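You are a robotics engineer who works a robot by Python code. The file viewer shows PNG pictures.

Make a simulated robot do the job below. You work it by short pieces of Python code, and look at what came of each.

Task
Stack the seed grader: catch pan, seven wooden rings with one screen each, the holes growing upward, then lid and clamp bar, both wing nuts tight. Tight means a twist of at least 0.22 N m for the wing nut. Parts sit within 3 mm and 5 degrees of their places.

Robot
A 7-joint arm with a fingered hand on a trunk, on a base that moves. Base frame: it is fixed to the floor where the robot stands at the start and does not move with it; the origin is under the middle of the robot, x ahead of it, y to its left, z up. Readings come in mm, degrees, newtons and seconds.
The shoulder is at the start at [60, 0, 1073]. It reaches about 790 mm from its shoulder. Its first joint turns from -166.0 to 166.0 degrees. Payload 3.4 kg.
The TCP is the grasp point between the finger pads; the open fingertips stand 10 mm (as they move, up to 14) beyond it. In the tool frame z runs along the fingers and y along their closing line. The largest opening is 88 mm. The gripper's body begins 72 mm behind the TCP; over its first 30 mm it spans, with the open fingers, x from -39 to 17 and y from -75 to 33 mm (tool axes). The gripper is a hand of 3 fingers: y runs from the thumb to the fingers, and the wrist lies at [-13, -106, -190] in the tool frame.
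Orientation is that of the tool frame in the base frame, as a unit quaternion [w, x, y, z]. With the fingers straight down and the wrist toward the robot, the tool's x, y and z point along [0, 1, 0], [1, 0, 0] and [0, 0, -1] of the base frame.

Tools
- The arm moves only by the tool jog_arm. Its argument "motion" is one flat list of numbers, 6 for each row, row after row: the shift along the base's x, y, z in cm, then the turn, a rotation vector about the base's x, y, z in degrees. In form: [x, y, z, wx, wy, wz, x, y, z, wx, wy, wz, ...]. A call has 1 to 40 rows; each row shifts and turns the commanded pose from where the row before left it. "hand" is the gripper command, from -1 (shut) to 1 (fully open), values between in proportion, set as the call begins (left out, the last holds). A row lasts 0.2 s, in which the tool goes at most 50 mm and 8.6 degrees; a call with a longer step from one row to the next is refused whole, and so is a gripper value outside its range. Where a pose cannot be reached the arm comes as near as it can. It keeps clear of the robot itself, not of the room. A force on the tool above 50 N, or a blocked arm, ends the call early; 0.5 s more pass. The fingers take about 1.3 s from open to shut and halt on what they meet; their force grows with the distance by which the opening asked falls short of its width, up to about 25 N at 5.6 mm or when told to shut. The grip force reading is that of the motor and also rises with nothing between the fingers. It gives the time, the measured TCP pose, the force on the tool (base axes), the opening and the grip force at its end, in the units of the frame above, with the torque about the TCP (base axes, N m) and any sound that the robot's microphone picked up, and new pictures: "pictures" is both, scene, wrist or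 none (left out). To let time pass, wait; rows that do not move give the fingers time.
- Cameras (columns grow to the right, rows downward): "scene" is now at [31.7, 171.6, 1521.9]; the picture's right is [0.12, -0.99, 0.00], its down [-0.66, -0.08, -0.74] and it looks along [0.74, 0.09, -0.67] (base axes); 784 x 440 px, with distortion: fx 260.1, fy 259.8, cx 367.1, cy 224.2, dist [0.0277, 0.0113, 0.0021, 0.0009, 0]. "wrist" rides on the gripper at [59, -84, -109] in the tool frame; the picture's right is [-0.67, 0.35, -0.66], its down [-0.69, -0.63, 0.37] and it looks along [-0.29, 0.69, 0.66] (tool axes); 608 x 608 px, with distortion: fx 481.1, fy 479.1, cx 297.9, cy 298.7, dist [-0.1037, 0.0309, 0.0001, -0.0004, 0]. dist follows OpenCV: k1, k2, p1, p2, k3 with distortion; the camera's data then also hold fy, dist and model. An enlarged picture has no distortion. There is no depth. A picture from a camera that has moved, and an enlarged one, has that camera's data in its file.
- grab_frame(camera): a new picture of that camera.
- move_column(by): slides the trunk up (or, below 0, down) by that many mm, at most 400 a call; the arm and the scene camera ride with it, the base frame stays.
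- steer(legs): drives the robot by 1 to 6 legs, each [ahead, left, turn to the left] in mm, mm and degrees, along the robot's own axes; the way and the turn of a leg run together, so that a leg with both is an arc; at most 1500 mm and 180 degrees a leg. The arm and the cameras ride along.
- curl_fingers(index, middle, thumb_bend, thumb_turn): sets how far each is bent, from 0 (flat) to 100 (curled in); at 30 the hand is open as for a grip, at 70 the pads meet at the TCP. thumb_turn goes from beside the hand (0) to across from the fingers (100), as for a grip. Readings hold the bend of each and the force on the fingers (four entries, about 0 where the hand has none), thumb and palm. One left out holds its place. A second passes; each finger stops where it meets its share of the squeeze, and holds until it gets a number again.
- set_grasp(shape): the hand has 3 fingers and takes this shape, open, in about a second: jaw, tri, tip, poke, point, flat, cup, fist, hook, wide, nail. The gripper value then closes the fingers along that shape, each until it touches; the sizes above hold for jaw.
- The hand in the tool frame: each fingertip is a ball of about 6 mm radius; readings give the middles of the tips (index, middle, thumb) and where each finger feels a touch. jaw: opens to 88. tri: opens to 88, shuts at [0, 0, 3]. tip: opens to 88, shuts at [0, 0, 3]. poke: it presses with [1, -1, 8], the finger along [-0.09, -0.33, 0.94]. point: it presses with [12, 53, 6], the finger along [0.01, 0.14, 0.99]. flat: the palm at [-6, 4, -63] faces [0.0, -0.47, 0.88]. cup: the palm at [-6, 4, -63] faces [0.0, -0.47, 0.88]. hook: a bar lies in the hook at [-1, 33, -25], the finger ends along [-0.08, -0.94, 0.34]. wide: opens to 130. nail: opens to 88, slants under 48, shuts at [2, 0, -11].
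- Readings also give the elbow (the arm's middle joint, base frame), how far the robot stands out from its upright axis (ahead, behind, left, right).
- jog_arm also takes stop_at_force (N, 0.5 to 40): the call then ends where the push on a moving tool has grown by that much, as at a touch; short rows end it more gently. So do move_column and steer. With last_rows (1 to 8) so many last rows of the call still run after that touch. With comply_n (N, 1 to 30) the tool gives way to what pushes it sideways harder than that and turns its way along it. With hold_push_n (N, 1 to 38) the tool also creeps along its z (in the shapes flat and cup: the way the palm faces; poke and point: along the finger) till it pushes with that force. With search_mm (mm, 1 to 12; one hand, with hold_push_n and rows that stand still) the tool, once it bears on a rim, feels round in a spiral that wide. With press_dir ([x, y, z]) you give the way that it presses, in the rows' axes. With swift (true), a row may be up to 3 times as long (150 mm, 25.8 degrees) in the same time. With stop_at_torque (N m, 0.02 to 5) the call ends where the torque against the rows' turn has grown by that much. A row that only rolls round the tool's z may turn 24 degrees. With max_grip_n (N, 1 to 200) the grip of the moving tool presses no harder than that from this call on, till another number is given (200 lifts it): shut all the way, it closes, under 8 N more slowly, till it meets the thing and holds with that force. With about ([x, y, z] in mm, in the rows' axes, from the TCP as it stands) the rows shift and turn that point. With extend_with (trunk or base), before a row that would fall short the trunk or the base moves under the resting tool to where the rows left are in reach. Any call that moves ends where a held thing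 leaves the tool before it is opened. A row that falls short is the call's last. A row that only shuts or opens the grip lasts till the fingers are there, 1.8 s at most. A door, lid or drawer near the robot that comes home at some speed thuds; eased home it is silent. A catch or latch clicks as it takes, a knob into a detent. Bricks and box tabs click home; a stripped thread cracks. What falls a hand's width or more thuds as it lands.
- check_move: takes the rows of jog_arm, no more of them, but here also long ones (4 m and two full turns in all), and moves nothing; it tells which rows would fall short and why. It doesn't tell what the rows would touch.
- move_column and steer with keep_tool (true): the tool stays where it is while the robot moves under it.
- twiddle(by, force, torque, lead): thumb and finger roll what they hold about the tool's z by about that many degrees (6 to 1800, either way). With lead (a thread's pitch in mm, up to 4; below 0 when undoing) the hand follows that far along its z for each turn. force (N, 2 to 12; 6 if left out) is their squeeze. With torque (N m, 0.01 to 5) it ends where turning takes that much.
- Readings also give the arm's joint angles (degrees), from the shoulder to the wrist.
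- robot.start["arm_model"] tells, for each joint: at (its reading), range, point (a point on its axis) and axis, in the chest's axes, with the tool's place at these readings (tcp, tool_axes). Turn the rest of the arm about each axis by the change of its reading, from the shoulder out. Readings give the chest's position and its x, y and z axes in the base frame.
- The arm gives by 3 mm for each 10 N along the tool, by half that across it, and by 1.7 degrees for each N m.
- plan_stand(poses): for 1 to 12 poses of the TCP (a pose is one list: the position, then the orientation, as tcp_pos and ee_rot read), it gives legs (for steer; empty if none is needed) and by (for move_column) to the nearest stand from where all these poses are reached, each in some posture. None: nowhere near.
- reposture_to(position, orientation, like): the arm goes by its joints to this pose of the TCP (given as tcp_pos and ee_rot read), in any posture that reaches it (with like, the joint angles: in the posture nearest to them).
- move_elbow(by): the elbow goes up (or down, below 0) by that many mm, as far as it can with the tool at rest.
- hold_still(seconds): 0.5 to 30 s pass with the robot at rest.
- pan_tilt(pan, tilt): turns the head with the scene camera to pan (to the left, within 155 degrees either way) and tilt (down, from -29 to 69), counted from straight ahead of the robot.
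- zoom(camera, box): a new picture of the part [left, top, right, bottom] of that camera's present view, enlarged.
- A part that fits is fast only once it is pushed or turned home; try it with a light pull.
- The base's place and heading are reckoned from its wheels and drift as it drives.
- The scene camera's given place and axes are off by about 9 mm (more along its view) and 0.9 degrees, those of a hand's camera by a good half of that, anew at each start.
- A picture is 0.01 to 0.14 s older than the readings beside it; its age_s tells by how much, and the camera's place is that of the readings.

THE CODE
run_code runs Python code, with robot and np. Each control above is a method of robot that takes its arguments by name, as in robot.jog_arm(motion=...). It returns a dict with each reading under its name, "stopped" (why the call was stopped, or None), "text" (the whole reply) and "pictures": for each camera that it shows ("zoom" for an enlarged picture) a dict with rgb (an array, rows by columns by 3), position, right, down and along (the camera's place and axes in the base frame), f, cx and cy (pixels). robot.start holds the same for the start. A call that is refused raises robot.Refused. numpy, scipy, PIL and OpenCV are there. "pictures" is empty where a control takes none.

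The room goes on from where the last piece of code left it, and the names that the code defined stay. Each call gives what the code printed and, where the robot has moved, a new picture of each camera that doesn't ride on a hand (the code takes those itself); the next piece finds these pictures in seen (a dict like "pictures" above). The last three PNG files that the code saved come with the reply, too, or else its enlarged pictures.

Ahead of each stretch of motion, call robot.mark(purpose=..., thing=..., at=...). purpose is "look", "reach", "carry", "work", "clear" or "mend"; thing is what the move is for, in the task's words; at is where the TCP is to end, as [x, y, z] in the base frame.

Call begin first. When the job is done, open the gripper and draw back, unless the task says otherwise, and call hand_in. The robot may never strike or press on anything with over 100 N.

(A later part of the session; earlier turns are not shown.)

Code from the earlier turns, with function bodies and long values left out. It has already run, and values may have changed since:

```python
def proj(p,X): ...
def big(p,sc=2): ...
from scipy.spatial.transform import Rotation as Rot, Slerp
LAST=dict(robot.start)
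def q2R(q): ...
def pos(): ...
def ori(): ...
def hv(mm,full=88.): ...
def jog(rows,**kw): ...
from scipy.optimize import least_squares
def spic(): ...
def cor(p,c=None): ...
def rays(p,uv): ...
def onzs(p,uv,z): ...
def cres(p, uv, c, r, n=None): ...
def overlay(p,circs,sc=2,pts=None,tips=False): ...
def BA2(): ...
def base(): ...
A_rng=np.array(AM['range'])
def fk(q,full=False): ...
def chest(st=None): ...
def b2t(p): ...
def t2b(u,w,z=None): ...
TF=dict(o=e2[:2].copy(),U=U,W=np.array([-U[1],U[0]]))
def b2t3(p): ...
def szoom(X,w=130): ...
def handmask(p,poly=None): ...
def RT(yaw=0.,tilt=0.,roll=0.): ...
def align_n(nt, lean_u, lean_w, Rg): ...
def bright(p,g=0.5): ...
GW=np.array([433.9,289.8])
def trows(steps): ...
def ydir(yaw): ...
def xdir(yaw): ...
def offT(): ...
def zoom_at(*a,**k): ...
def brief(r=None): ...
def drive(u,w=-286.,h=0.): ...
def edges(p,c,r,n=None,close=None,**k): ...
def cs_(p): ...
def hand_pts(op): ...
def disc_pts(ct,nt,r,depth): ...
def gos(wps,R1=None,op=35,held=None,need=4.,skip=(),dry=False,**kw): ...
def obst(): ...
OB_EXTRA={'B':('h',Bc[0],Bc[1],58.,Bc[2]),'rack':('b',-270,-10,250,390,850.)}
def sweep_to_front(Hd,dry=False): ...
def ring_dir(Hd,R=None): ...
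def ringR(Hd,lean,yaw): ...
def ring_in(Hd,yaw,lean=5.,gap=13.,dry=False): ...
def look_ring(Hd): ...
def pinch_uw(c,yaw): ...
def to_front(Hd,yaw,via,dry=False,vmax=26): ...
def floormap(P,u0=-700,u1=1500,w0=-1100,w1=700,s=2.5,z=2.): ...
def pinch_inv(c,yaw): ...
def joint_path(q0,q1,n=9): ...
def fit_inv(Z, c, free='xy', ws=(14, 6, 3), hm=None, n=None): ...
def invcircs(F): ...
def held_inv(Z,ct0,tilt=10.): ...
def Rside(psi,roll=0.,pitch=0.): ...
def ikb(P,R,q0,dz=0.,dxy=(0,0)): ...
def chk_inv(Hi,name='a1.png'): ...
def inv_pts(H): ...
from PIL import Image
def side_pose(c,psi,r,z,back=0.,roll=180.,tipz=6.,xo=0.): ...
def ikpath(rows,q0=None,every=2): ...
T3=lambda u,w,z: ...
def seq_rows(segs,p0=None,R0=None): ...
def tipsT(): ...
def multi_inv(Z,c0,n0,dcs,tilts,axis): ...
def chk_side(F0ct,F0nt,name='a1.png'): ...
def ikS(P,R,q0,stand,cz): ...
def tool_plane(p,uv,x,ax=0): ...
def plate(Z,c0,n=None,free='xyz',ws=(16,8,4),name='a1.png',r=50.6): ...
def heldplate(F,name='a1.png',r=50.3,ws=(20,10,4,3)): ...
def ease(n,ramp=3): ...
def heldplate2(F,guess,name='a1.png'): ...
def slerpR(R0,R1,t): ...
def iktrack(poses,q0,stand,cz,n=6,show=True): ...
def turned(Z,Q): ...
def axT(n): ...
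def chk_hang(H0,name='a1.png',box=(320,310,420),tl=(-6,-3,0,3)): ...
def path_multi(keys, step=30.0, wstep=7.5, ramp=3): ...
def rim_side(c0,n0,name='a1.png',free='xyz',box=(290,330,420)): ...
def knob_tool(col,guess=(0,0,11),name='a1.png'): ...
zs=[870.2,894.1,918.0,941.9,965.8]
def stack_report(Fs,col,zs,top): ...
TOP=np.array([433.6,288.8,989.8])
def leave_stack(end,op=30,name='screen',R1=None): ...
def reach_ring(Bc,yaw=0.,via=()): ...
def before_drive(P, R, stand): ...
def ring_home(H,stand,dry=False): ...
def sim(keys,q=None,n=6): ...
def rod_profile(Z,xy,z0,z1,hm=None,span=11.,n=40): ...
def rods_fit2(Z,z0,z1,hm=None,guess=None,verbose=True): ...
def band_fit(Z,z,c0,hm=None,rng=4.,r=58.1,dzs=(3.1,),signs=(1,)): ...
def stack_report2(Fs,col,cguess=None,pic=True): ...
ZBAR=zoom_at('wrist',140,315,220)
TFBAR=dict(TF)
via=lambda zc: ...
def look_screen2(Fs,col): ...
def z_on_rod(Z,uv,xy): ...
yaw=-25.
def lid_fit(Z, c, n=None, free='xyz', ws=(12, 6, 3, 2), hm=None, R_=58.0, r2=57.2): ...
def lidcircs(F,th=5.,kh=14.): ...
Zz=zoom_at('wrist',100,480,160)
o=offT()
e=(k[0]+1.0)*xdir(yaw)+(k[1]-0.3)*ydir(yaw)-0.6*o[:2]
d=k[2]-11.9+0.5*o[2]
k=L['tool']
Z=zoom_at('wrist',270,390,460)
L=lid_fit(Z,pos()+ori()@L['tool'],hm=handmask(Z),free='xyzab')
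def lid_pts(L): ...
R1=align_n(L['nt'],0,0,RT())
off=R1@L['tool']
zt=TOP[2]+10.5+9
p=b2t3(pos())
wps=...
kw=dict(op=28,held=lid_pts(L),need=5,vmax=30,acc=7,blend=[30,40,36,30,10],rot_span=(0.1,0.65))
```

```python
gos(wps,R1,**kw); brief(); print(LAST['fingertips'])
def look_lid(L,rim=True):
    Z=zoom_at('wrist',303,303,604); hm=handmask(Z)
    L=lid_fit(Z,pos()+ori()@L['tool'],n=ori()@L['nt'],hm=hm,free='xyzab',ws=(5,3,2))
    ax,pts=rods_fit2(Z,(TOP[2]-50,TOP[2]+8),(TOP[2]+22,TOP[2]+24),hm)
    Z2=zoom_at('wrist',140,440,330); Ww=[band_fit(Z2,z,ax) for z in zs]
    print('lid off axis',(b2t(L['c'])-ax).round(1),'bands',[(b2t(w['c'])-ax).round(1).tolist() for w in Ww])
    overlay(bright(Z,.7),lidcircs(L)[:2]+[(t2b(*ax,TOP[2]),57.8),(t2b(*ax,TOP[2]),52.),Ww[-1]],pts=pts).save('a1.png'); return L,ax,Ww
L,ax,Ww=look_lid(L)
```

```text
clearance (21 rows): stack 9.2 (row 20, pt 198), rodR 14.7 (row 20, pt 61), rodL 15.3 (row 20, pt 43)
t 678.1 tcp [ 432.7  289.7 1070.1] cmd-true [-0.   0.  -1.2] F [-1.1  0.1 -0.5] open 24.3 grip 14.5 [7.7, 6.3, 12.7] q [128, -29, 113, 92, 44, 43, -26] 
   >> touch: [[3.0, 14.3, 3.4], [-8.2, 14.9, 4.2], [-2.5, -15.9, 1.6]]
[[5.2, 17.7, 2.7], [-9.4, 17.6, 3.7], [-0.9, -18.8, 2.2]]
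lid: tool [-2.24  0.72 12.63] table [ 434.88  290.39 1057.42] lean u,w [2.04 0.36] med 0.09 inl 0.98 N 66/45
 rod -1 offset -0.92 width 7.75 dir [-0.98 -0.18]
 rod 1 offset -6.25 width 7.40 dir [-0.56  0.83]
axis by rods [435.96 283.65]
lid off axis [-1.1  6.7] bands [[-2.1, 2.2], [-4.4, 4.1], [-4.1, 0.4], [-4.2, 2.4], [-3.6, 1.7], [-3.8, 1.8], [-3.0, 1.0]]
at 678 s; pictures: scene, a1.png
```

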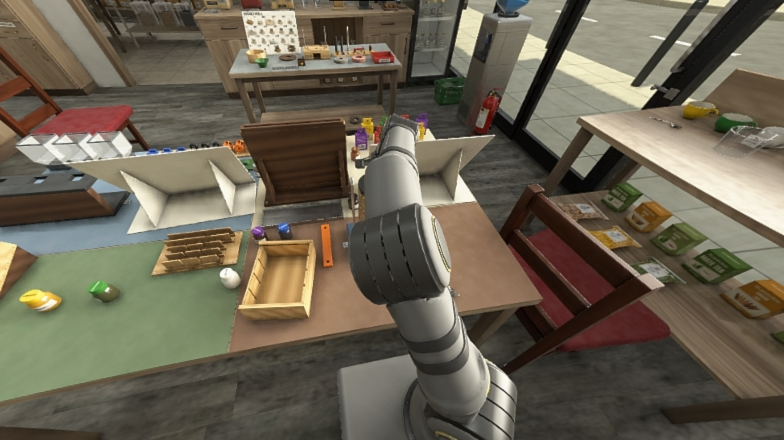

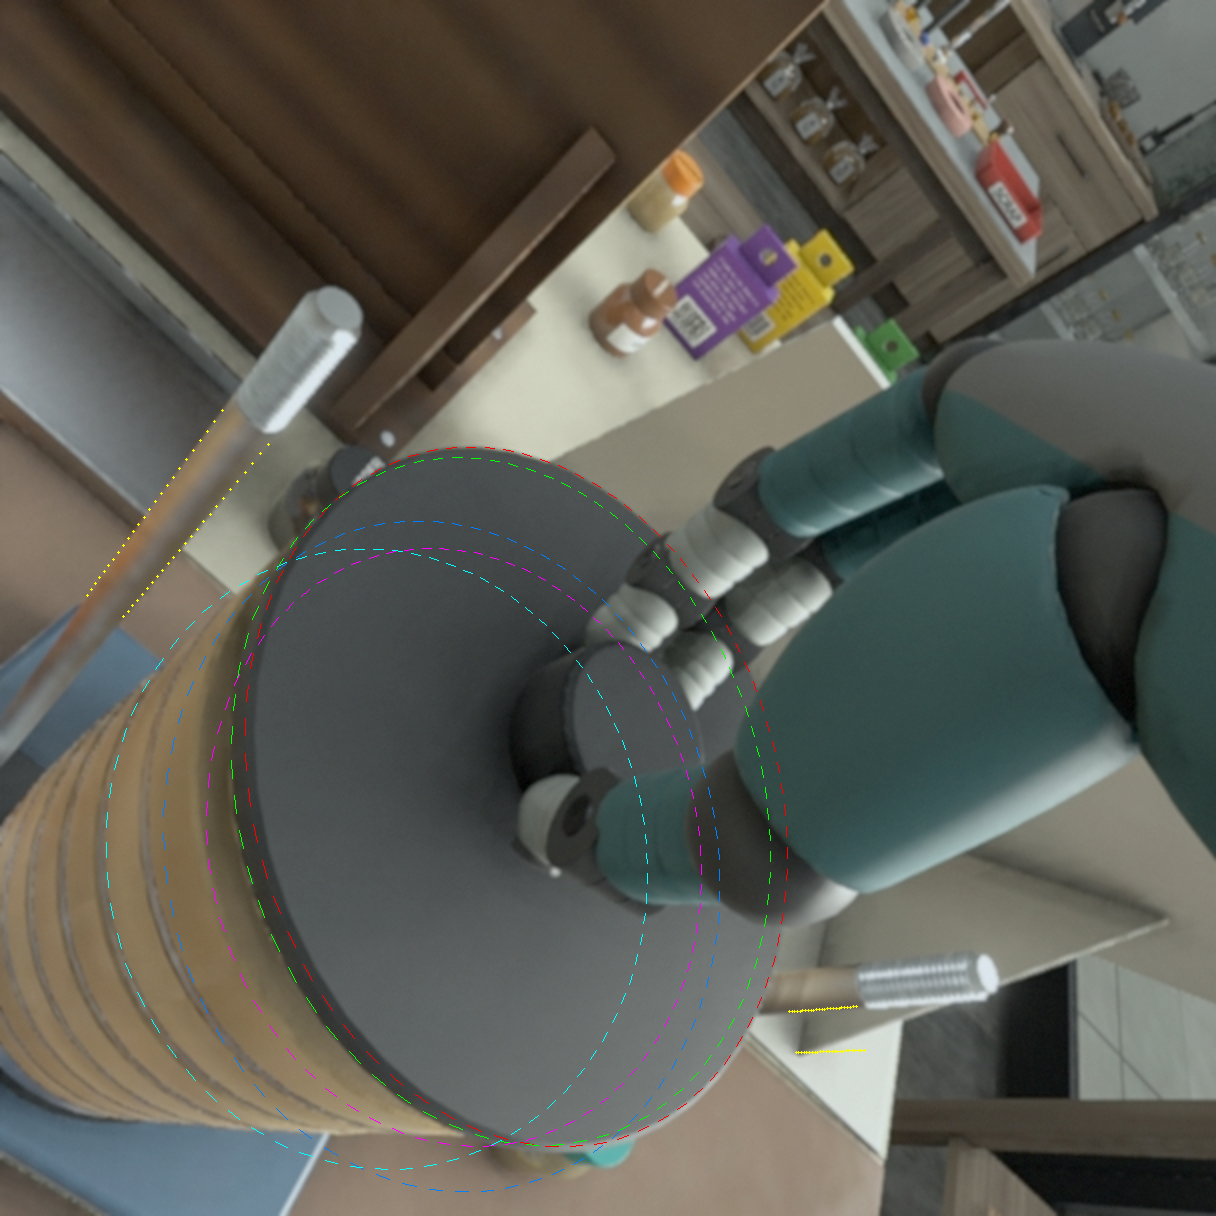

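```python
def rods_fit2(Z,z0,z1,hm=None,guess=None,verbose=True,lim=3.6):
    guess=GW if guess is None else guess; A=[];b=[];lines=[]
    for sg in (-1,1):
        xy=t2b(guess[0]+74.1*sg,guess[1]); s,g,t=rod_profile(Z,xy,z0[sg>0],z1[sg>0],hm,span=4.4+lim); best=(0,)
        for k in range(148,172):
            sc=g[:-k]*g[k:]; i=sc.argmax()
            if sc[i]>best[0]: best=(sc[i],(s[i]+s[i+k])/2,k*0.05)
        A.append([t[:2]@TF['U'],t[:2]@TF['W']]); b.append(best[1])
        if verbose: print(' rod',sg,'offset %.2f width %.2f'%best[1:],'dir',np.round(A[-1],2))
        for e in (-.5,.5): lines+=[proj(cor(Z),np.r_[xy[:2],z]+t*(best[1]+e*best[2]))[0] for z in np.linspace(z0[sg>0],z1[sg>0],25)]
    ax=guess+np.linalg.solve(A,b); print('axis by rods',ax); return ax,np.array(lines)
def look_lid(L,rim=True):
    Z=zoom_at('wrist',303,303,604); hm=handmask(Z)
    L=lid_fit(Z,pos()+ori()@L['tool'],n=ori()@L['nt'],hm=hm,free='xyzab',ws=(5,3,2))
    ax,pts=rods_fit2(Z,(TOP[2]-30,TOP[2]+10),(TOP[2]+45,TOP[2]+46),hm)
    Z2=zoom_at('wrist',140,440,330); Ww=[band_fit(Z2,z,ax) for z in zs]
    print('lid off axis',(b2t(L['c'])-ax).round(1),'bands',[(b2t(w['c'])-ax).round(1).tolist() for w in Ww])
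    overlay(bright(Z,.7),lidcircs(L)[:2]+[(t2b(*ax,TOP[2]),57.8),(t2b(*ax,TOP[2]),52.),Ww[-1]],pts=pts).save('a1.png'); return L,ax,Ww
L,ax,Ww=look_lid(L)
```

```text
lid: tool [-2.25  0.73 12.64] table [ 434.89  290.41 1057.41] lean u,w [2.02 0.34] med 0.10 inl 0.99 N 68/45
 rod -1 offset -0.88 width 7.85 dir [-0.98 -0.18]
 rod 1 offset 0.65 width 7.40 dir [-0.56  0.83]
axis by rods [434.57 291.03]
lid off axis [ 0.3 -0.6] bands [[-0.6, -0.6], [1.1, 3.0], [-1.0, -0.8], [-0.3, -1.0], [0.2, -0.5], [0.4, 0.3], [0.5, 0.5]]
at 678 s; pictures: a1.png
```

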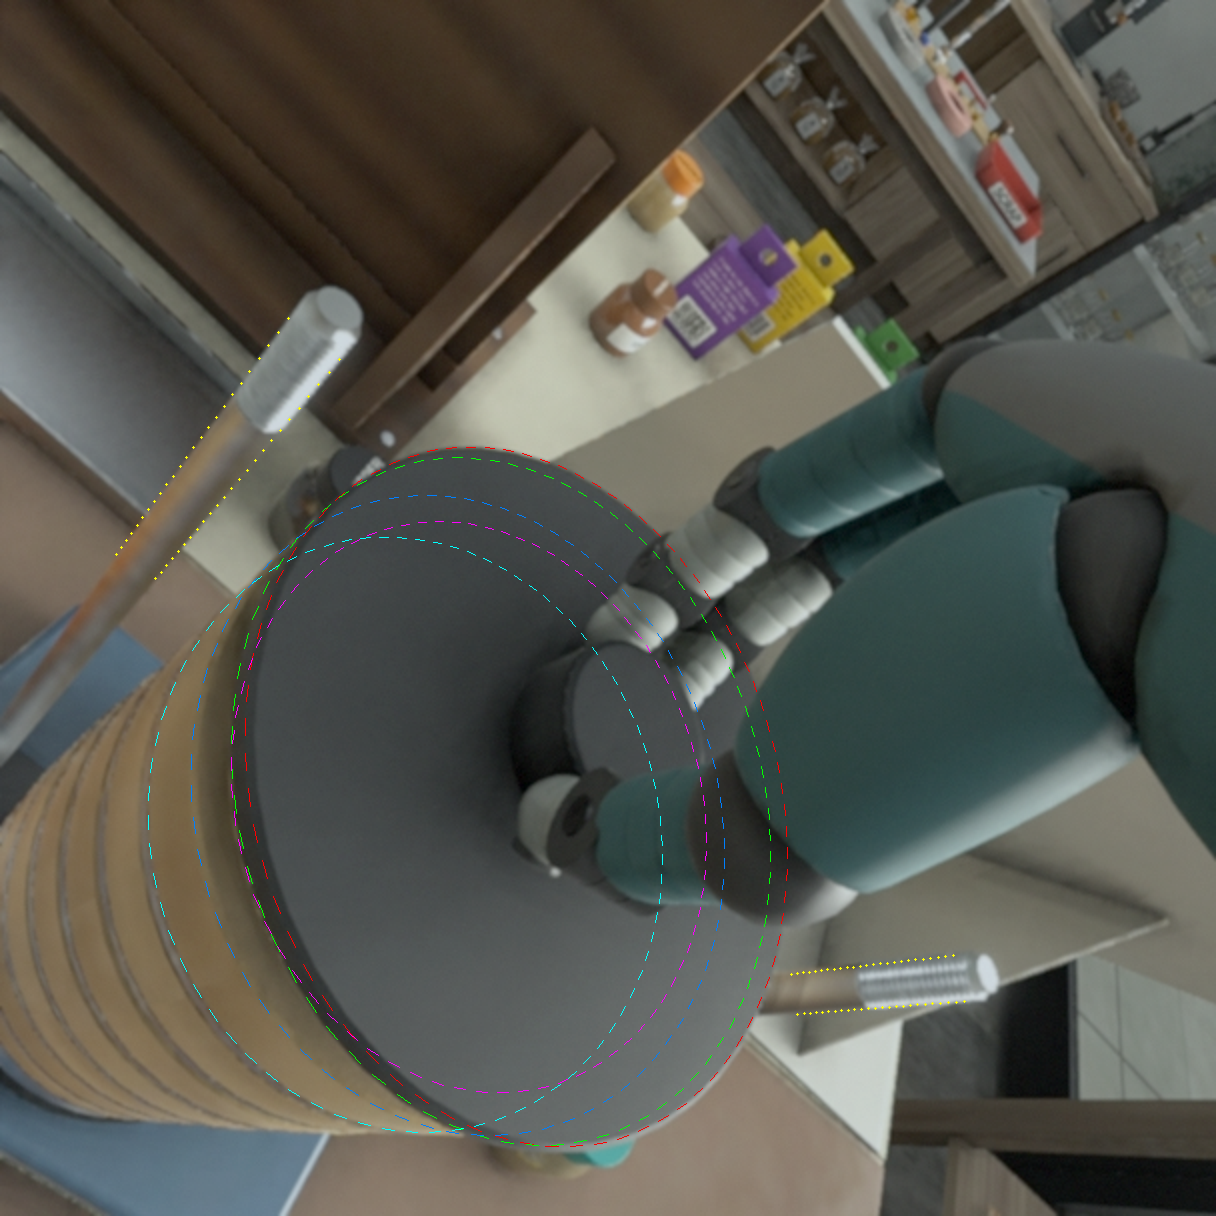

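```python
R1=align_n(L['nt'],0,0,ori()); rv=Rot.from_matrix(R1@ori().T).as_rotvec(degrees=True)
tgt=t2b(ax[0]+0.1,ax[1]+0.1,L['c'][2])-R1@L['tool']; e=b2t(tgt)-b2t(pos())-0.5*offT()[:2]; print(e,rv)
rows=trows([(e[0]*.6,e[1]*.6,-1.0),(e[0]*.4,e[1]*.4,-2.0),(0,0,-2.5),(0,0,-2.5),(0,0,-2)]+[(0,0,-1.5)]*6); rows=np.array(rows,float).reshape(-1,6); rows[:2,3:]=rv/2
jog(rows,stop_at_force=3.); brief(); print(LAST['fingertips'])
L,ax,Ww=look_lid(L)
```

```text
[-0.66  0.62] [ 1.56 -1.32 -0.  ]
t 680.7 tcp [ 432.9  289.4 1055.5] cmd-true [-1.   0.9 -1. ] F [-0.2 -1.  -0.6] open 23.8 grip 14.2 [7.8, 7.1, 13.3] q [127, -31, 113, 94, 44, 40, -27] | stopped
   >> touch: [[3.0, 13.3, 2.9], [-7.4, 14.8, 3.4], [-1.1, -15.9, 1.6]] / stopped in row 11
[[5.2, 17.7, 2.7], [-8.9, 18.6, 4.3], [-0.7, -20.2, 1.2]]
lid: tool [-1.99  0.59 12.68] table [ 435.31  290.07 1042.87] lean u,w [-0.31 -0.26] med 0.09 inl 0.99 N 64/45
 rod -1 offset -1.85 width 7.90 dir [-0.99 -0.14]
 rod 1 offset -0.85 width 7.90 dir [-0.55  0.84]
axis by rods [435.74 289.99]
lid off axis [-0.4  0.1] bands [[-1.2, -1.2], [1.6, 2.7], [2.8, 3.0], [-0.3, -1.5], [0.2, -1.0], [0.4, -0.1], [0.2, -0.0]]
at 681 s; pictures: scene, a1.png
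```

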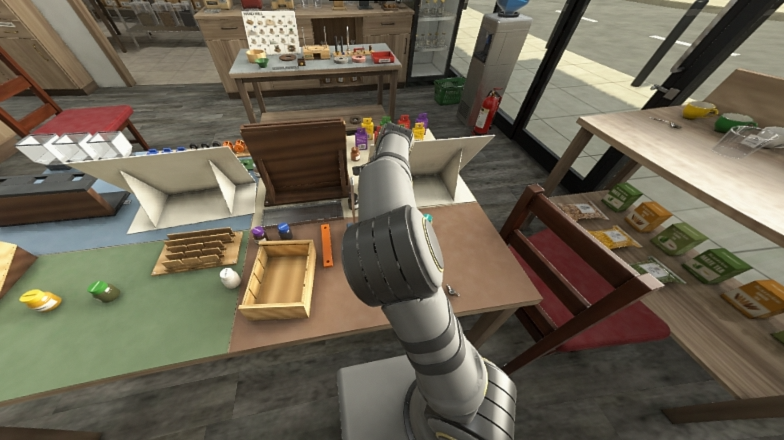

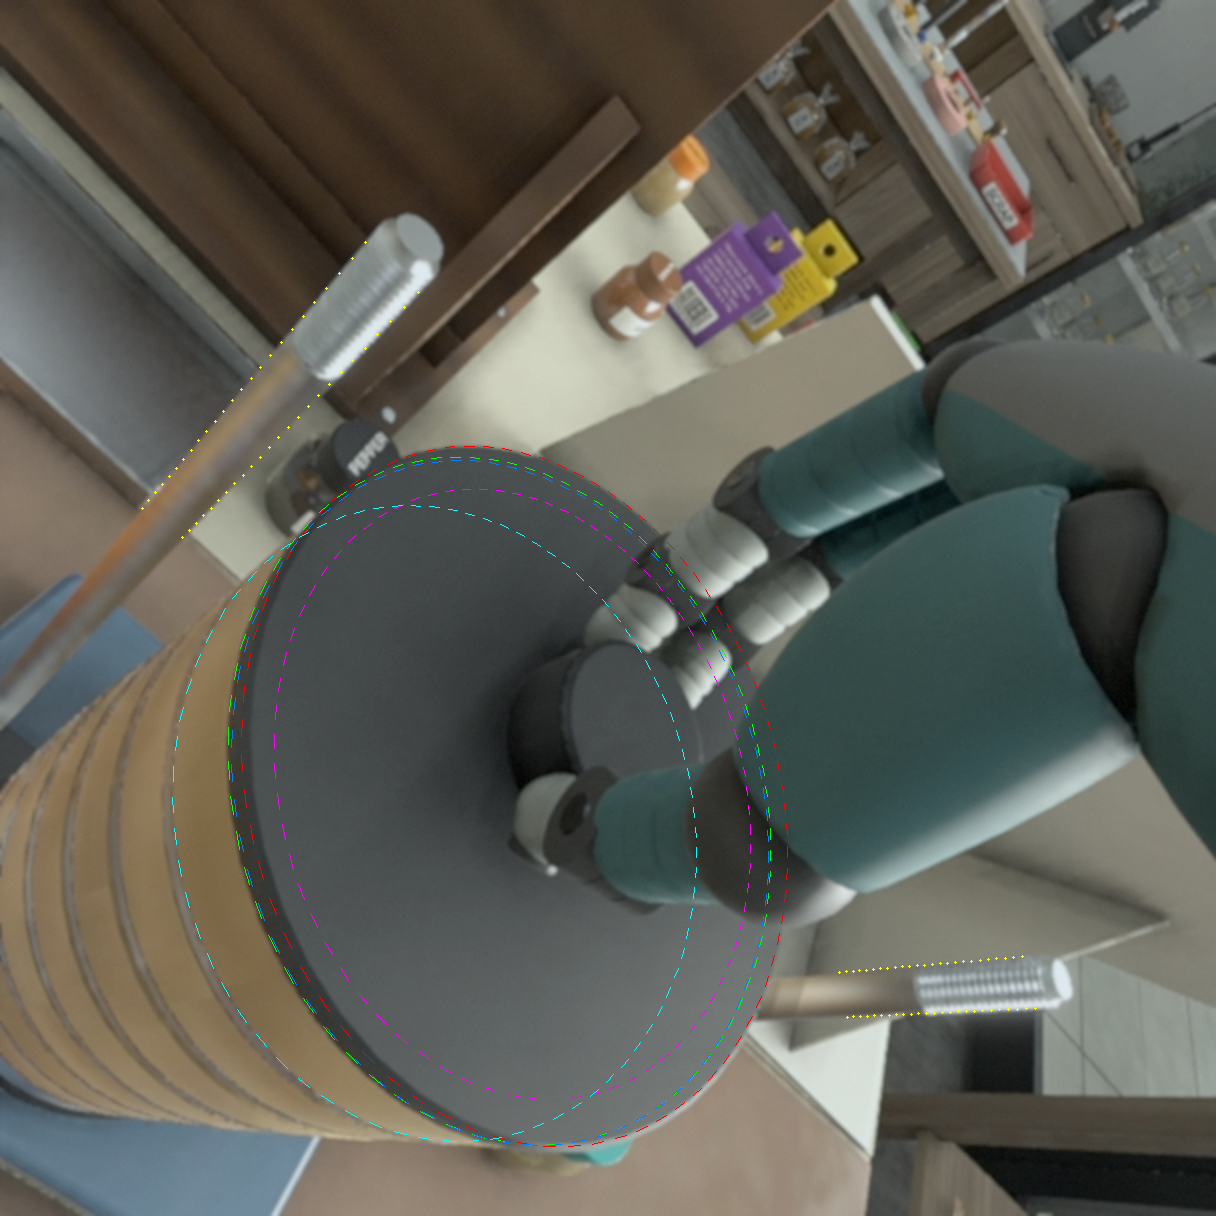

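```python
LIDZ=1043.0; KNOBZ=1057.0
def b2t_with(T,P): P=np.atleast_2d(P); return np.c_[(P[:,:2]-T['o'][:2])@T['U'],(P[:,:2]-T['o'][:2])@T['W'],P[:,2]]
big(ZBAR['rgb']) if False else None
im=Image.fromarray(ZBAR['rgb']).resize((1216,1216),Image.BICUBIC); im.save('a1.png')
pts=np.array([[467,56],[529,122],[161,538],[54,446],[474.5,112],[159,439.5]],float)
for z in (809.5,810.5,811.5):
    Q=b2t_with(TFBAR,onzs(cor(ZBAR),pts,z)); print(z,Q[:,:2].round(1).tolist(),'holes',np.linalg.norm(Q[4]-Q[5]).round(2),'width',np.linalg.norm(Q[0]-Q[1]).round(1),np.linalg.norm(Q[2]-Q[3]).round(1),'len',np.linalg.norm(Q[0]-Q[3]).round(1))
Zb=szoom(T3(266,299,810),100); Image.fromarray(Zb['rgb']).resize((1568,886),Image.BICUBIC).save('a2.png')
```

```text
809.5 [[249.4, 393.1], [277.0, 392.7], [276.4, 212.6], [248.5, 213.1], [262.7, 377.1], [262.4, 228.9]] holes 148.26 width 27.6 27.9 len 180.1
810.5 [[249.4, 391.9], [276.9, 391.5], [276.2, 212.1], [248.5, 212.5], [262.7, 375.9], [262.3, 228.3]] holes 147.68 width 27.5 27.8 len 179.4
811.5 [[249.3, 390.7], [276.7, 390.2], [276.1, 211.5], [248.5, 212.0], [262.6, 374.8], [262.3, 227.7]] holes 147.1 width 27.4 27.6 len 178.7
at 681 s; pictures: a1.png, a2.png
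```

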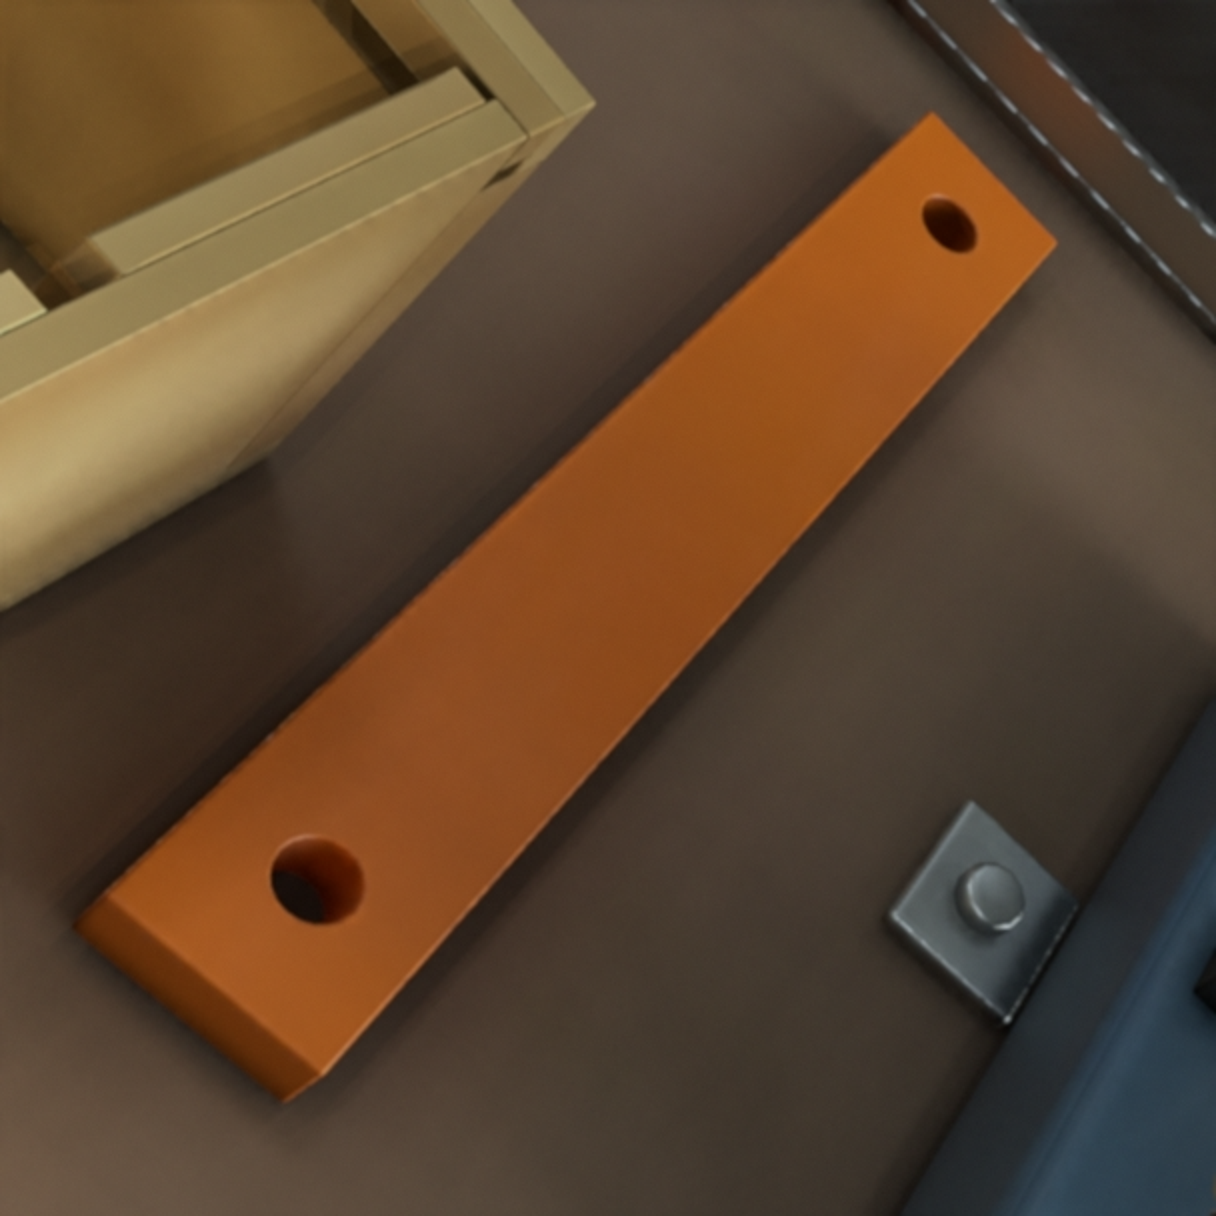

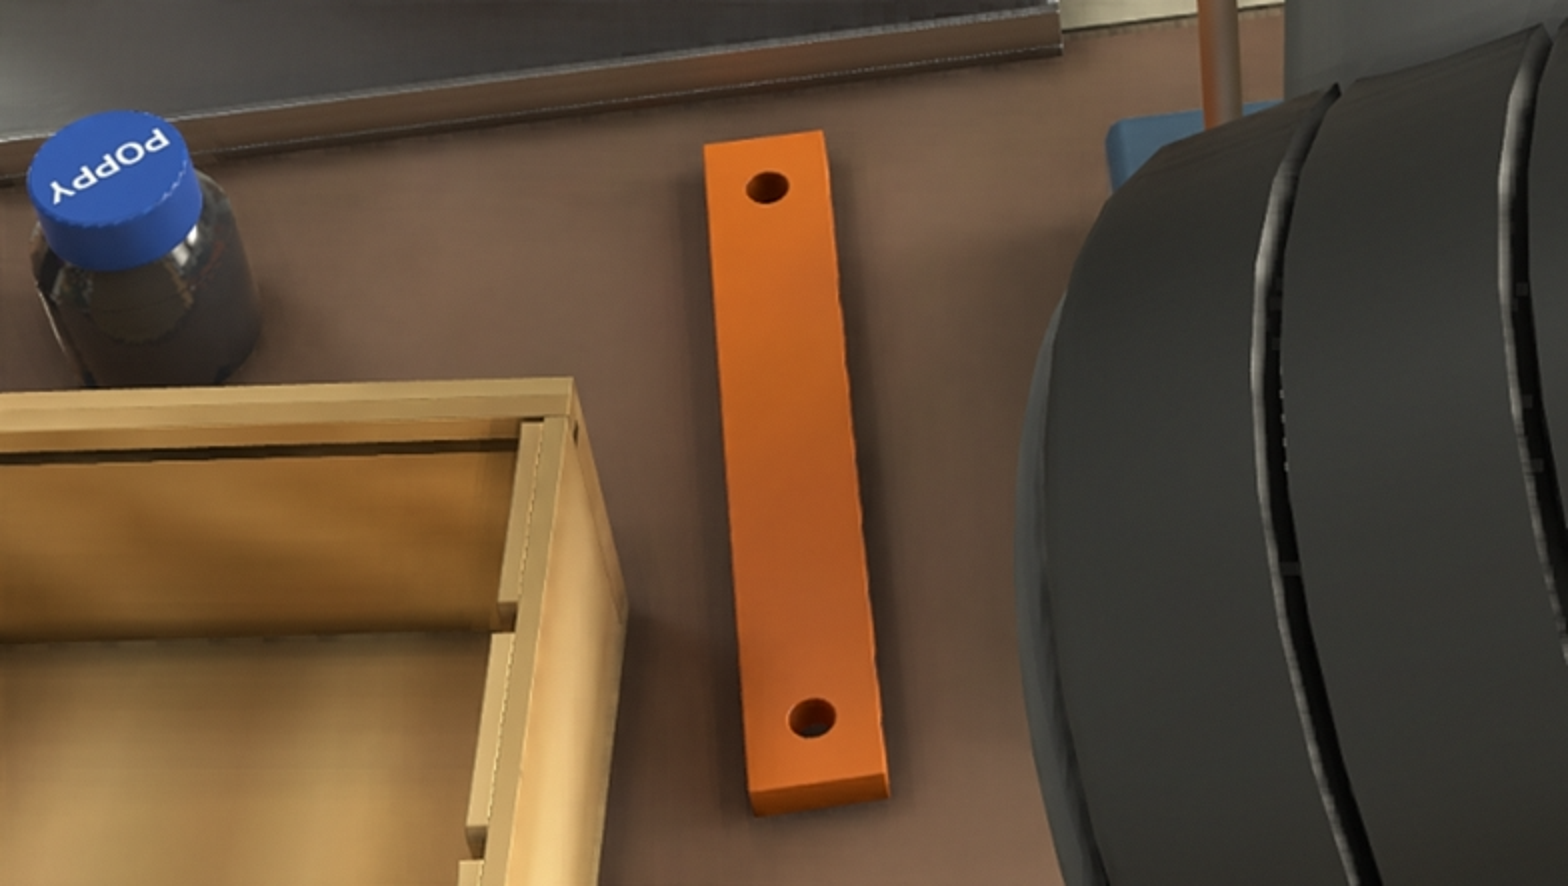

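```python
pc=cor(ZBAR); top=onzs(pc,np.array([[161,538],[54,446.]]),809.8)
for t_,uv in zip(top,[[143.5,551],[37.5,463]]): print('bar bottom z',z_on_rod(ZBAR,[uv],t_))
sc=cs_(Zb); S=lambda uv,z: b2t3(onzs(sc,np.array([uv],float)/2,z)[0]).round(1)
print('scene holes',S((767,187),810.4),S((812,717),810.4),'corners',S((704,145),810.4),S((822,130),810.4),S((887,772),810.4),S((749,792),810.4))
t_=onzs(sc,np.array([[887,772.]])/2,810.4)[0]; o,d=rays(sc,np.array([[889,798.]])/2); tt=((t_[:2]-o[:2])@d[0,:2])/(d[0,:2]**2).sum(); print('scene bottom z',o[2]+tt*d[0,2])
print('box corner scene',S((573,378),879),'foot',S((628,608),800.5),'wrist',b2t_with(TFBAR,onzs(pc,np.array([[298,52.]]),879)).round(1),b2t_with(TFBAR,onzs(pc,np.array([[137,227.]]),800.5)).round(1))
print('tri box corner',)
print('poppy',S((108,168),860),'tray',S((1062,50),800.5),S((1060,0),825))
h=onzs(pc,np.array([[135.5,439],[182.5,440],[156,417],[161,462]]),809.8); print('hole dia',np.linalg.norm(h[0]-h[1]),np.linalg.norm(h[2]-h[3]))
print([(j['at'],j['range']) for j in robot.start['arm_model']['joints']] if 'joints' in robot.start['arm_model'] else robot.start['arm_model'])
```

```text
bar bottom z [801.25]
bar bottom z [800.49]
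scene holes [262.5 373.6 810.4] [262.5 225.9 810.4] corners [248.9 389.  810.4] [276.2 389.2 810.4] [276.7 209.9 810.4] [248.6 209.8 810.4]
scene bottom z 800.9274494317276
box corner scene [225.4 267.2 879. ] foot [225.1 267.3 800.5] wrist [[225.4 269.8 879. ]] [[225.6 271.4 800.5]]
tri box corner
poppy [126.4 358.  860. ] tray [334.5 414.6 800.5] [334.9 407.5 825. ]
hole dia 9.898791174234983 10.081695091691033
{'at': [83.02, -51.91, 102.47, 74.14, 31.42, 57.8, 32.44], 'range': [[-164.0, 164.0], [-84.0, 118.0], [-147.0, 147.0], [2.0, 147.0], [-164.0, 164.0], [-115.0, 115.0], [-172.0, 172.0]], 'point': [[60.5, -1.3, -153.2], [60.6, -1.5, 0.3], [53.1, 59.5, 48.6], [68.4, 210.3, 155.4], [144.9, 278.9, 177.9], [333.0, 374.9, 179.0], [375.1, 375.1, 123.1]], 'axis': [[-0.0005, 0.0014, -1.0], [0.9926, 0.1214, -0.0004], [-0.0953, 0.7804, 0.618], [-0.2879, 0.5727, -0.7675], [0.8906, 0.4547, 0.0053], [-0.4292, 0.8443, -0.3209], [0.6019, 0.0024, -0.7986]], 'slides': [False, False, False, False, False, False, False], 'tcp': [438.9, 388.1, -10.7], 'tool_axes': [[-0.001, 1.0, 0.0023], [1.0, 0.001, 0.0001], [0.0, 0.0023, -1.0]]}
at 681 s; pictures: none, as the robot has not moved
```

```python
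OB_EXTRA['box']=('b',50,226,55,270,879.); OB_EXTRA['poppy']=('c',126,358,22,860.); OB_EXTRA['tray']=('b',0,336,408,500,825.)
OB_EXTRA['stack']=('c',GW[0],GW[1],58.,LIDZ); OB_EXTRA['knob']=('c',GW[0],GW[1],16.,KNOBZ)
# how far does the dark board lean out?
S_=spic(); o,d=rays(cs_(S_),np.array([[345.,119.]])); Zw=zoom_at('wrist',303,303,604); ow,dw=rays(cor(Zw),np.array([[640,190.],[828,0.]])/2); nn=np.cross(dw[0],dw[1]); t=((ow-o)@nn)/(d[0]@nn); print('board top right',b2t3(o+t*d[0]))
q0=np.array(LAST['joint angles']); b0=b2t(base()); print(b0,chest()[0])
rng=np.random.default_rng(0)
for us in (150,220,280,340):
  for ws in (-262,):
    dxy=(us-b0[0],ws-b0[1]); best=[]
    for i in range(14):
        qq=q0 if i==0 else rng.uniform(A_rng[:,0],A_rng[:,1])*0.7
        q,err,m=ikb(T3(262.5,300.7,811),RT(-90),qq,dxy=dxy)
        if err<1: best.append((round(m),q.round().astype(int).tolist()))
    print(us,ws,sorted(best,reverse=True)[:4])
```

```text
board top right [ 372.1   524.02 1133.67]
[ 459.48 -286.6 ] [1704.5 -706.  1078.2]
150 -262 [(59, [-11, 59, -18, 76, -28, 51, 110]), (50, [7, 58, 8, 76, -54, 59, 122]), (49, [9, 58, 11, 76, -56, 60, 123]), (48, [15, 60, 20, 76, 116, -64, -54])]
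220 -262 [(43, [5, 60, 18, 74, 121, -68, -51]), (40, [15, 64, 34, 74, 108, -75, -47]), (31, [24, 71, 50, 74, 93, -84, -45]), (7, [139, -77, 122, 74, 25, 56, 88])]
280 -262 [(53, [-31, 65, -28, 70, -12, 60, 112]), (40, [-45, 78, -58, 70, 24, 62, 94]), (38, [2, 64, 25, 70, -61, 75, 134]), (35, [-48, 83, -66, 70, 35, 65, 89])]
340 -262 [(48, [-38, 70, -34, 62, -3, 67, 113]), (42, [-19, 65, 2, 62, -38, 73, 129]), (40, [-46, 78, -53, 62, 19, 68, 103]), (36, [-8, 67, 22, 62, 124, -79, -45])]
at 681 s; pictures: 4106_zoom.png
```

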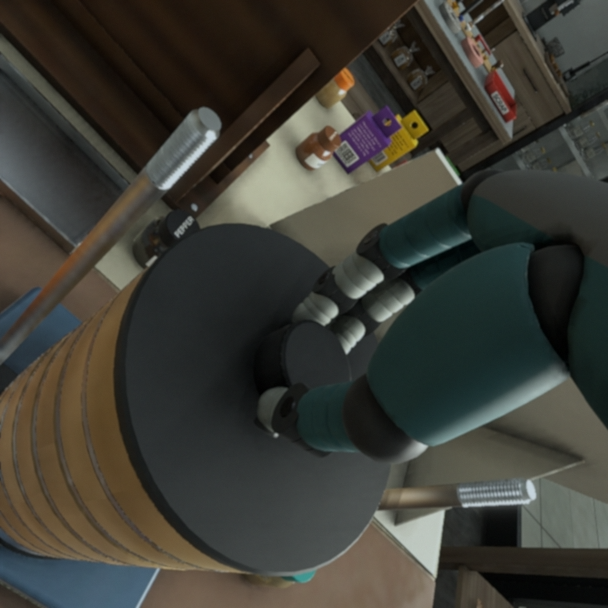

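```python
stand=(340.,-265.); dxy=(stand[0]-b0[0],stand[1]-b0[1])
def simk(keys,q,p,R,dxy=(0,0),n=8,dz=0.):
    for P1,R1 in keys:
        S=Slerp([0,1],Rot.from_matrix([R,R1])); mn=99; mm=99
        for t in np.linspace(0,1,n+1)[1:]:
            q,err,m=ikb(p+(P1-p)*t,S(t).as_matrix(),q,dxy=dxy,dz=dz); mn=min(mn,abs(q[5])); mm=min(mm,m)
        print('  ',b2t3(P1).round(),q.round().astype(int).tolist(),'err %.1f margin %d min|q6| %d'%(err,mm,mn)); p,R=P1,R1
    return q
q1_=simk([(T3(433,289,1115),RT(0))],q0,pos(),ori())
print('after the drive, by rows')
simk([(T3(275,300,1100),RT(-30)),(T3(262,300,950),RT(-90)),(T3(262,300,811),RT(-90)),(T3(262,300,950),RT(-90)),(T3(280,290,1120),RT(-50)),(T3(434,290,1115),RT(0))],q1_,T3(314,311,1115),RT(0),dxy)
print('drawing back first')
q2_=simk([(T3(433,289,1085),RT(0)),(T3(400,150,1090),RT(0))],q0,pos(),ori())
simk([(T3(262,280,1000),RT(-70)),(T3(262,300,900),RT(-90)),(T3(262,300,811),RT(-90))],q2_,T3(281,172,1090),RT(0),dxy)
```

```text
   [ 433.  289. 1115.] [122, -43, 91, 86, 62, 60, -33] err 0.0 margin 38 min|q6| 49
after the drive, by rows
   [ 275.  300. 1100.] [111, -47, 91, 85, 38, 56, 16] err 0.0 margin 36 min|q6| 55
   [262. 300. 950.] [129, -68, 111, 62, 23, 82, 91] err 0.0 margin 15 min|q6| 56
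   [262. 300. 811.] [133, -80, 123, 61, 23, 70, 101] err 0.0 margin 4 min|q6| 69
   [262. 300. 950.] [129, -68, 112, 62, 23, 82, 91] err 0.0 margin 5 min|q6| 70
   [ 280.  290. 1120.] [114, -48, 94, 76, 24, 68, 43] err 0.0 margin 18 min|q6| 67
   [ 434.  290. 1115.] [138, -41, 92, 88, 68, 65, -50] err 0.0 margin 26 min|q6| 51
drawing back first
   [ 433.  289. 1085.] [121, -45, 92, 90, 66, 56, -36] err 0.0 margin 37 min|q6| 48
   [ 400.  150. 1090.] [66, -36, 57, 122, 46, 47, -28] err 0.0 margin 24 min|q6| 46
   [ 262.  280. 1000.] [115, -58, 104, 81, 22, 67, 70] err 0.0 margin 25 min|q6| 42
   [262. 300. 900.] [129, -72, 116, 63, 24, 77, 94] err 0.0 margin 11 min|q6| 68
   [262. 300. 811.] [133, -80, 123, 61, 23, 70, 101] err 0.0 margin 4 min|q6| 69
at 681 s; pictures: none, as the robot has not moved
```

```python
for stand in [(290.,-262.),(240.,-262.)]:
    dxy=(stand[0]-b0[0],stand[1]-b0[1]); print(stand)
    q=simk([(T3(262,300,1080),RT(-30)),(T3(262,300,950),RT(-90)),(T3(262,300,811),RT(-90)),(T3(262,300,950),RT(-90)),(T3(270,290,1120),RT(-50)),(T3(434,290,1115),RT(0)),(T3(434,290,1070),RT(0)),
       (T3(434,180,1100),RT(-20)),(T3(581,135,900),RT(-95)),(T3(581,135,811),RT(-95)),(T3(560,150,1110),RT(-40)),(T3(508,290,1100),RT(30)),(T3(508,290,1100),RT(-100))],q1_,T3(433+dxy[0],289+dxy[1],1115),RT(0),dxy)
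```

```text
(290.0, -262.0)
   [ 262.  300. 1080.] [113, -47, 91, 91, 41, 52, 10] err 0.0 margin 37 min|q6| 51
   [262. 300. 950.] [130, -66, 110, 70, 23, 75, 86] err 0.0 margin 17 min|q6| 51
   [262. 300. 811.] [134, -78, 123, 69, 24, 63, 95] err 0.0 margin 6 min|q6| 62
   [262. 300. 950.] [130, -66, 110, 70, 23, 75, 86] err 0.0 margin 7 min|q6| 64
   [ 270.  290. 1120.] [115, -46, 92, 81, 24, 64, 38] err 0.0 margin 20 min|q6| 64
   [ 434.  290. 1115.] [148, -44, 92, 84, 74, 71, -56] err 0.0 margin 15 min|q6| 51
   [ 434.  290. 1070.] [147, -48, 93, 90, 80, 67, -62] err 0.0 margin 15 min|q6| 67
   [ 434.  180. 1100.] [94, -21, 59, 115, 36, 43, -30] err 0.0 margin 20 min|q6| 43
   [581. 135. 900.] [151, -63, 103, 112, 47, 36, 34] err 0.0 margin 13 min|q6| 24
   [581. 135. 811.] [156, -73, 114, 109, 59, 28, 32] err 0.0 margin 8 min|q6| 27
   [ 560.  150. 1110.] [115, -6, 71, 105, 9, 40, -6] err 0.0 margin 11 min|q6| 28
   [ 508.  290. 1100.] [62, 46, 55, 56, -6, 69, -54] err 0.0 margin 44 min|q6| 39
   [ 508.  290. 1100.] [12, 42, -3, 48, -35, 89, 87] err 0.0 margin 26 min|q6| 43
(240.0, -262.0)
   [ 262.  300. 1080.] [118, -46, 91, 93, 45, 50, 1] err 0.0 margin 38 min|q6| 50
   [262. 300. 950.] [133, -66, 109, 74, 24, 70, 80] err 0.0 margin 18 min|q6| 50
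   [262. 300. 811.] [137, -77, 122, 73, 25, 58, 90] err 0.0 margin 7 min|q6| 57
   [262. 300. 950.] [133, -66, 109, 74, 24, 70, 80] err 0.0 margin 8 min|q6| 58
   [ 270.  290. 1120.] [120, -44, 92, 83, 26, 61, 31] err 0.0 margin 21 min|q6| 60
   [ 434.  290. 1115.] [160, -49, 93, 77, 81, 77, -60] err 0.0 margin 3 min|q6| 53
   [ 434.  290. 1070.] [158, -52, 94, 84, 85, 73, -65] err 0.0 margin 3 min|q6| 73
   [ 434.  180. 1100.] [107, -12, 68, 110, 32, 42, -33] err 0.0 margin 8 min|q6| 42
   [581. 135. 900.] [58, 34, 26, 104, -71, 48, 109] err 0.0 margin 30 min|q6| 28
   [581. 135. 811.] [27, 45, -11, 102, -61, 28, 116] err 0.0 margin 42 min|q6| 28
   [ 560.  150. 1110.] [61, 6, 16, 97, 2, 41, -6] err 0.0 margin 36 min|q6| 23
   [ 508.  290. 1100.] [51, 51, 31, 35, 9, 80, -63] err 0.0 margin 33 min|q6| 41
   [ 508.  290. 1100.] [12, 48, -19, 38, -22, 87, 77] err 0.0 margin 28 min|q6| 45
at 681 s; pictures: none, as the robot has not moved
```

```python
stand=(315.,-264.); dxy=(stand[0]-b0[0],stand[1]-b0[1])
def jpath(qa,qb,dxy=(0,0),n=11,op=44,show=True):
    c,Rc=chest(); c=c+np.r_[dxy[0]*TF['U']+dxy[1]*TF['W'],0]; HP=hand_pts(op); O=obst(); worst={}
    for t in np.linspace(0,1,n):
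        q=np.array(qa)*(1-t)+np.array(qb)*t; p,R,pts,axs=fk(q,True); P=c+Rc@p; Rw=Rc@R
        if show: print('%.2f'%t,'tcp',b2t3(P).round(),'wrist',b2t3(c+Rc@pts[5]).round(),'elbow',b2t3(c+Rc@pts[3]).round(),'tool z',Rw[2,2].round(2))
qa=simk([(T3(433,289,1085),RT(0)),(T3(420,170,1088),RT(0))],q0,pos(),ori())
for tgt,yw in [((262,290,960),-85),((262,240,1010),-50)]:
    qb,err,m=ikb(T3(*tgt),RT(yw),[-15,40,-10,85,-20,60,90],dxy=dxy); print(tgt,qb.round(),err,m); jpath(qa,qb,dxy,n=7)
```

```text
[ 433.  289. 1085.] [121, -45, 92, 90, 66, 56, -36] err 0.0 margin 37 min|q6| 48
   [ 420.  170. 1088.] [74, -32, 62, 119, 47, 46, -31] err 0.0 margin 27 min|q6| 45
(262, 290, 960) [-32.  43. -21.  73. -23.  74. 108.] 4.2706924535940967e-13 41.280923373793954
0.00 tcp [ 276.  193. 1088.] wrist [ 288.   87. 1278.] elbow [ 185. -207. 1308.] tool z -1.0
0.17 tcp [ 249.  194. 1138.] wrist [ 302.   91. 1322.] elbow [ 245. -216. 1332.] tool z -0.96
0.33 tcp [ 247.  205. 1145.] wrist [ 323.  120. 1330.] elbow [ 296. -192. 1340.] tool z -0.86
0.50 tcp [ 252.  226. 1109.] wrist [ 327.  168. 1305.] elbow [ 323. -143. 1334.] tool z -0.79
0.67 tcp [ 257.  248. 1046.] wrist [ 299.  220. 1258.] elbow [ 316.  -87. 1315.] tool z -0.81
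0.83 tcp [263. 266. 985.] wrist [ 241.  257. 1202.] elbow [ 277.  -43. 1285.] tool z -0.92
1.00 tcp [262. 290. 960.] wrist [ 158.  268. 1150.] elbow [ 216.  -23. 1246.] tool z -1.0
(262, 240, 1010) [-30.  14. -13. 105. -40.  53.  91.] 2.6261730194679265e-13 41.70383266074083
0.00 tcp [ 276.  193. 1088.] wrist [ 288.   87. 1278.] elbow [ 185. -207. 1308.] tool z -1.0
0.17 tcp [ 260.  181. 1114.] wrist [ 287.   78. 1304.] elbow [ 227. -228. 1325.] tool z -0.99
0.33 tcp [ 257.  177. 1115.] wrist [ 291.   85. 1310.] elbow [ 267. -225. 1336.] tool z -0.97
0.50 tcp [ 260.  184. 1096.] wrist [ 287.  105. 1297.] elbow [ 297. -204. 1341.] tool z -0.95
0.67 tcp [ 263.  197. 1064.] wrist [ 269.  130. 1271.] elbow [ 308. -172. 1339.] tool z -0.95
0.83 tcp [ 265.  215. 1030.] wrist [ 235.  152. 1236.] elbow [ 299. -138. 1333.] tool z -0.98
1.00 tcp [ 262.  240. 1010.] wrist [ 189.  162. 1200.] elbow [ 270. -114. 1322.] tool z -1.0
at 681 s; pictures: none, as the robot has not moved
```

```python
p=b2t3(pos())
robot.mark(purpose='clear',thing='lid',at=[float(x) for x in T3(420,175,1086)])
gos([T3(p[0],p[1],1084),T3(420,175,1086)],RT(0),op=46,skip=('stack','knob'),vmax=36,acc=9,blend=14,rot_span=(0.3,1),pre=3,hand=hv(46,130)); brief()
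ZL2=zoom_at('wrist',303,303,604); Image.fromarray(ZL2['rgb']).save('a1.png')
assert not LAST['stopped']
robot.mark(purpose='reach',thing='clamp bar',at=[float(x) for x in T3(262.5,300.7,811)])
drive(*stand)
Zs=szoom(t2b(434,289,1020),110); Image.fromarray(Zs['rgb']).save('a2.png')
```

```text
clearance (8 rows): 
t 684.4 tcp [ 419.1  175.4 1084.9] cmd-true [ 0.9 -0.3  1.3] F [-1.2 -0.2 -0.6] open 46.0 grip 0.1 [0.0, 0.0, 0.1] q [68, -23, 60, 118, 35, 40, -23] 
[[22.9, 144.4, -0.26]]
t 686.0 tcp [ 277.2  197.2 1086.4] cmd-true [ 0.1 -0.7 -0.7] F [-0.3 -0.2 -0.7] open 46.0 grip 0.0 [0.0, 0.0, 0.0] q [68, -23, 60, 118, 35, 40, -23] 
reloc: turn -0.05, shift at grader [-1.19 -0.1 ] inliers 7/7 fennel(-0.1,-0.0) oregano(0.1,0.1) turmeric(0.1,0.1) salt(0.0,0.0) k1(0.0,-0.3) boxc(-0.1,0.1) nut2(-0.0,-0.0)
robot in table frame [ 315.66 -261.77] heading 0.2
at 686 s; pictures: scene, a1.png, a2.png
```

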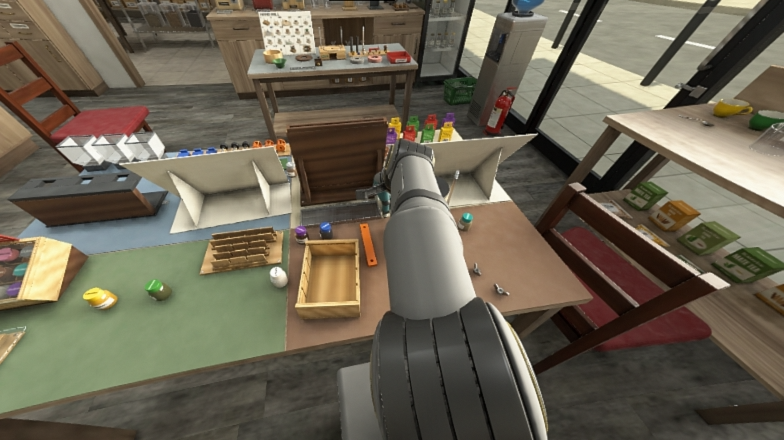

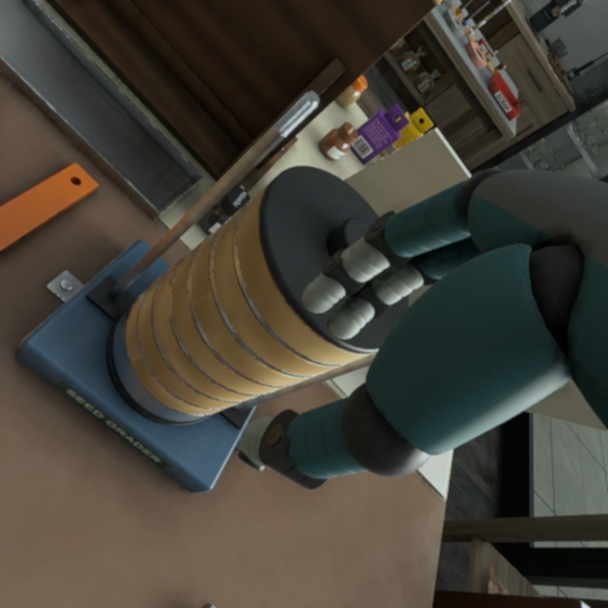

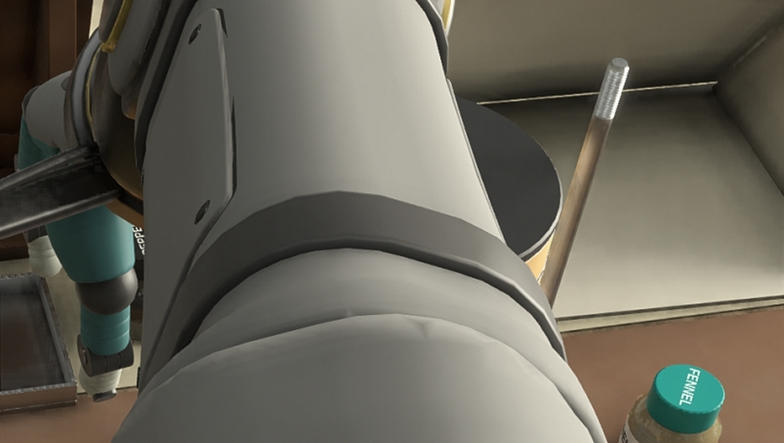

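```python
qa=np.array(LAST['joint angles']); Pt=T3(263,299,945); Rt=RT(-90)
qb,err,m=ikb(Pt,Rt,[-15,45,-5,75,-30,70,110]); print(qb.round(),err,m); jpath(qa,qb,n=9)
simk([(T3(262.5,300.7,811),RT(-90)),(T3(262,300,950),RT(-90)),(T3(270,290,1120),RT(-50)),(T3(434,290,1115),RT(0)),(T3(434,290,1070),RT(0))],qb,Pt,Rt)
```

```text
[-26.  49. -15.  66. -25.  79. 113.] 5.089531432227396e-13 36.31916406970868
0.00 tcp [ 280.  197. 1085.] wrist [ 293.   91. 1275.] elbow [ 223. -209. 1325.] tool z -1.0
0.12 tcp [ 260.  204. 1116.] wrist [ 303.  102. 1304.] elbow [ 265. -206. 1336.] tool z -0.97
0.25 tcp [ 254.  213. 1126.] wrist [ 317.  124. 1315.] elbow [ 300. -187. 1340.] tool z -0.91
0.38 tcp [ 254.  228. 1115.] wrist [ 325.  156. 1308.] elbow [ 325. -155. 1337.] tool z -0.85
0.50 tcp [ 256.  244. 1085.] wrist [ 322.  193. 1286.] elbow [ 334. -116. 1326.] tool z -0.8
0.62 tcp [ 259.  260. 1042.] wrist [ 303.  230. 1253.] elbow [ 327.  -76. 1308.] tool z -0.81
0.75 tcp [262. 272. 997.] wrist [ 268.  261. 1214.] elbow [ 305.  -41. 1285.] tool z -0.87
0.88 tcp [266. 284. 961.] wrist [ 219.  281. 1173.] elbow [ 270.  -16. 1257.] tool z -0.95
1.00 tcp [263. 299. 945.] wrist [ 157.  286. 1135.] elbow [ 226.   -5. 1225.] tool z -1.0
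   [262. 301. 811.] [-41, 73, -44, 63, 8, 65, 105] err 0.0 margin 39 min|q6| 65
   [262. 300. 950.] [-47, 61, -56, 65, 10, 77, 95] err 0.0 margin 37 min|q6| 66
   [ 270.  290. 1120.] [-57, 30, -60, 77, -5, 64, 57] err 0.0 margin 40 min|q6| 64
   [ 434.  290. 1115.] [-12, 17, -38, 85, 31, 49, -36] err 0.0 margin 56 min|q6| 43
   [ 434.  290. 1070.] [-11, 18, -36, 92, 35, 42, -40] err 0.0 margin 55 min|q6| 41
at 686 s; pictures: none, as the robot has not moved
```

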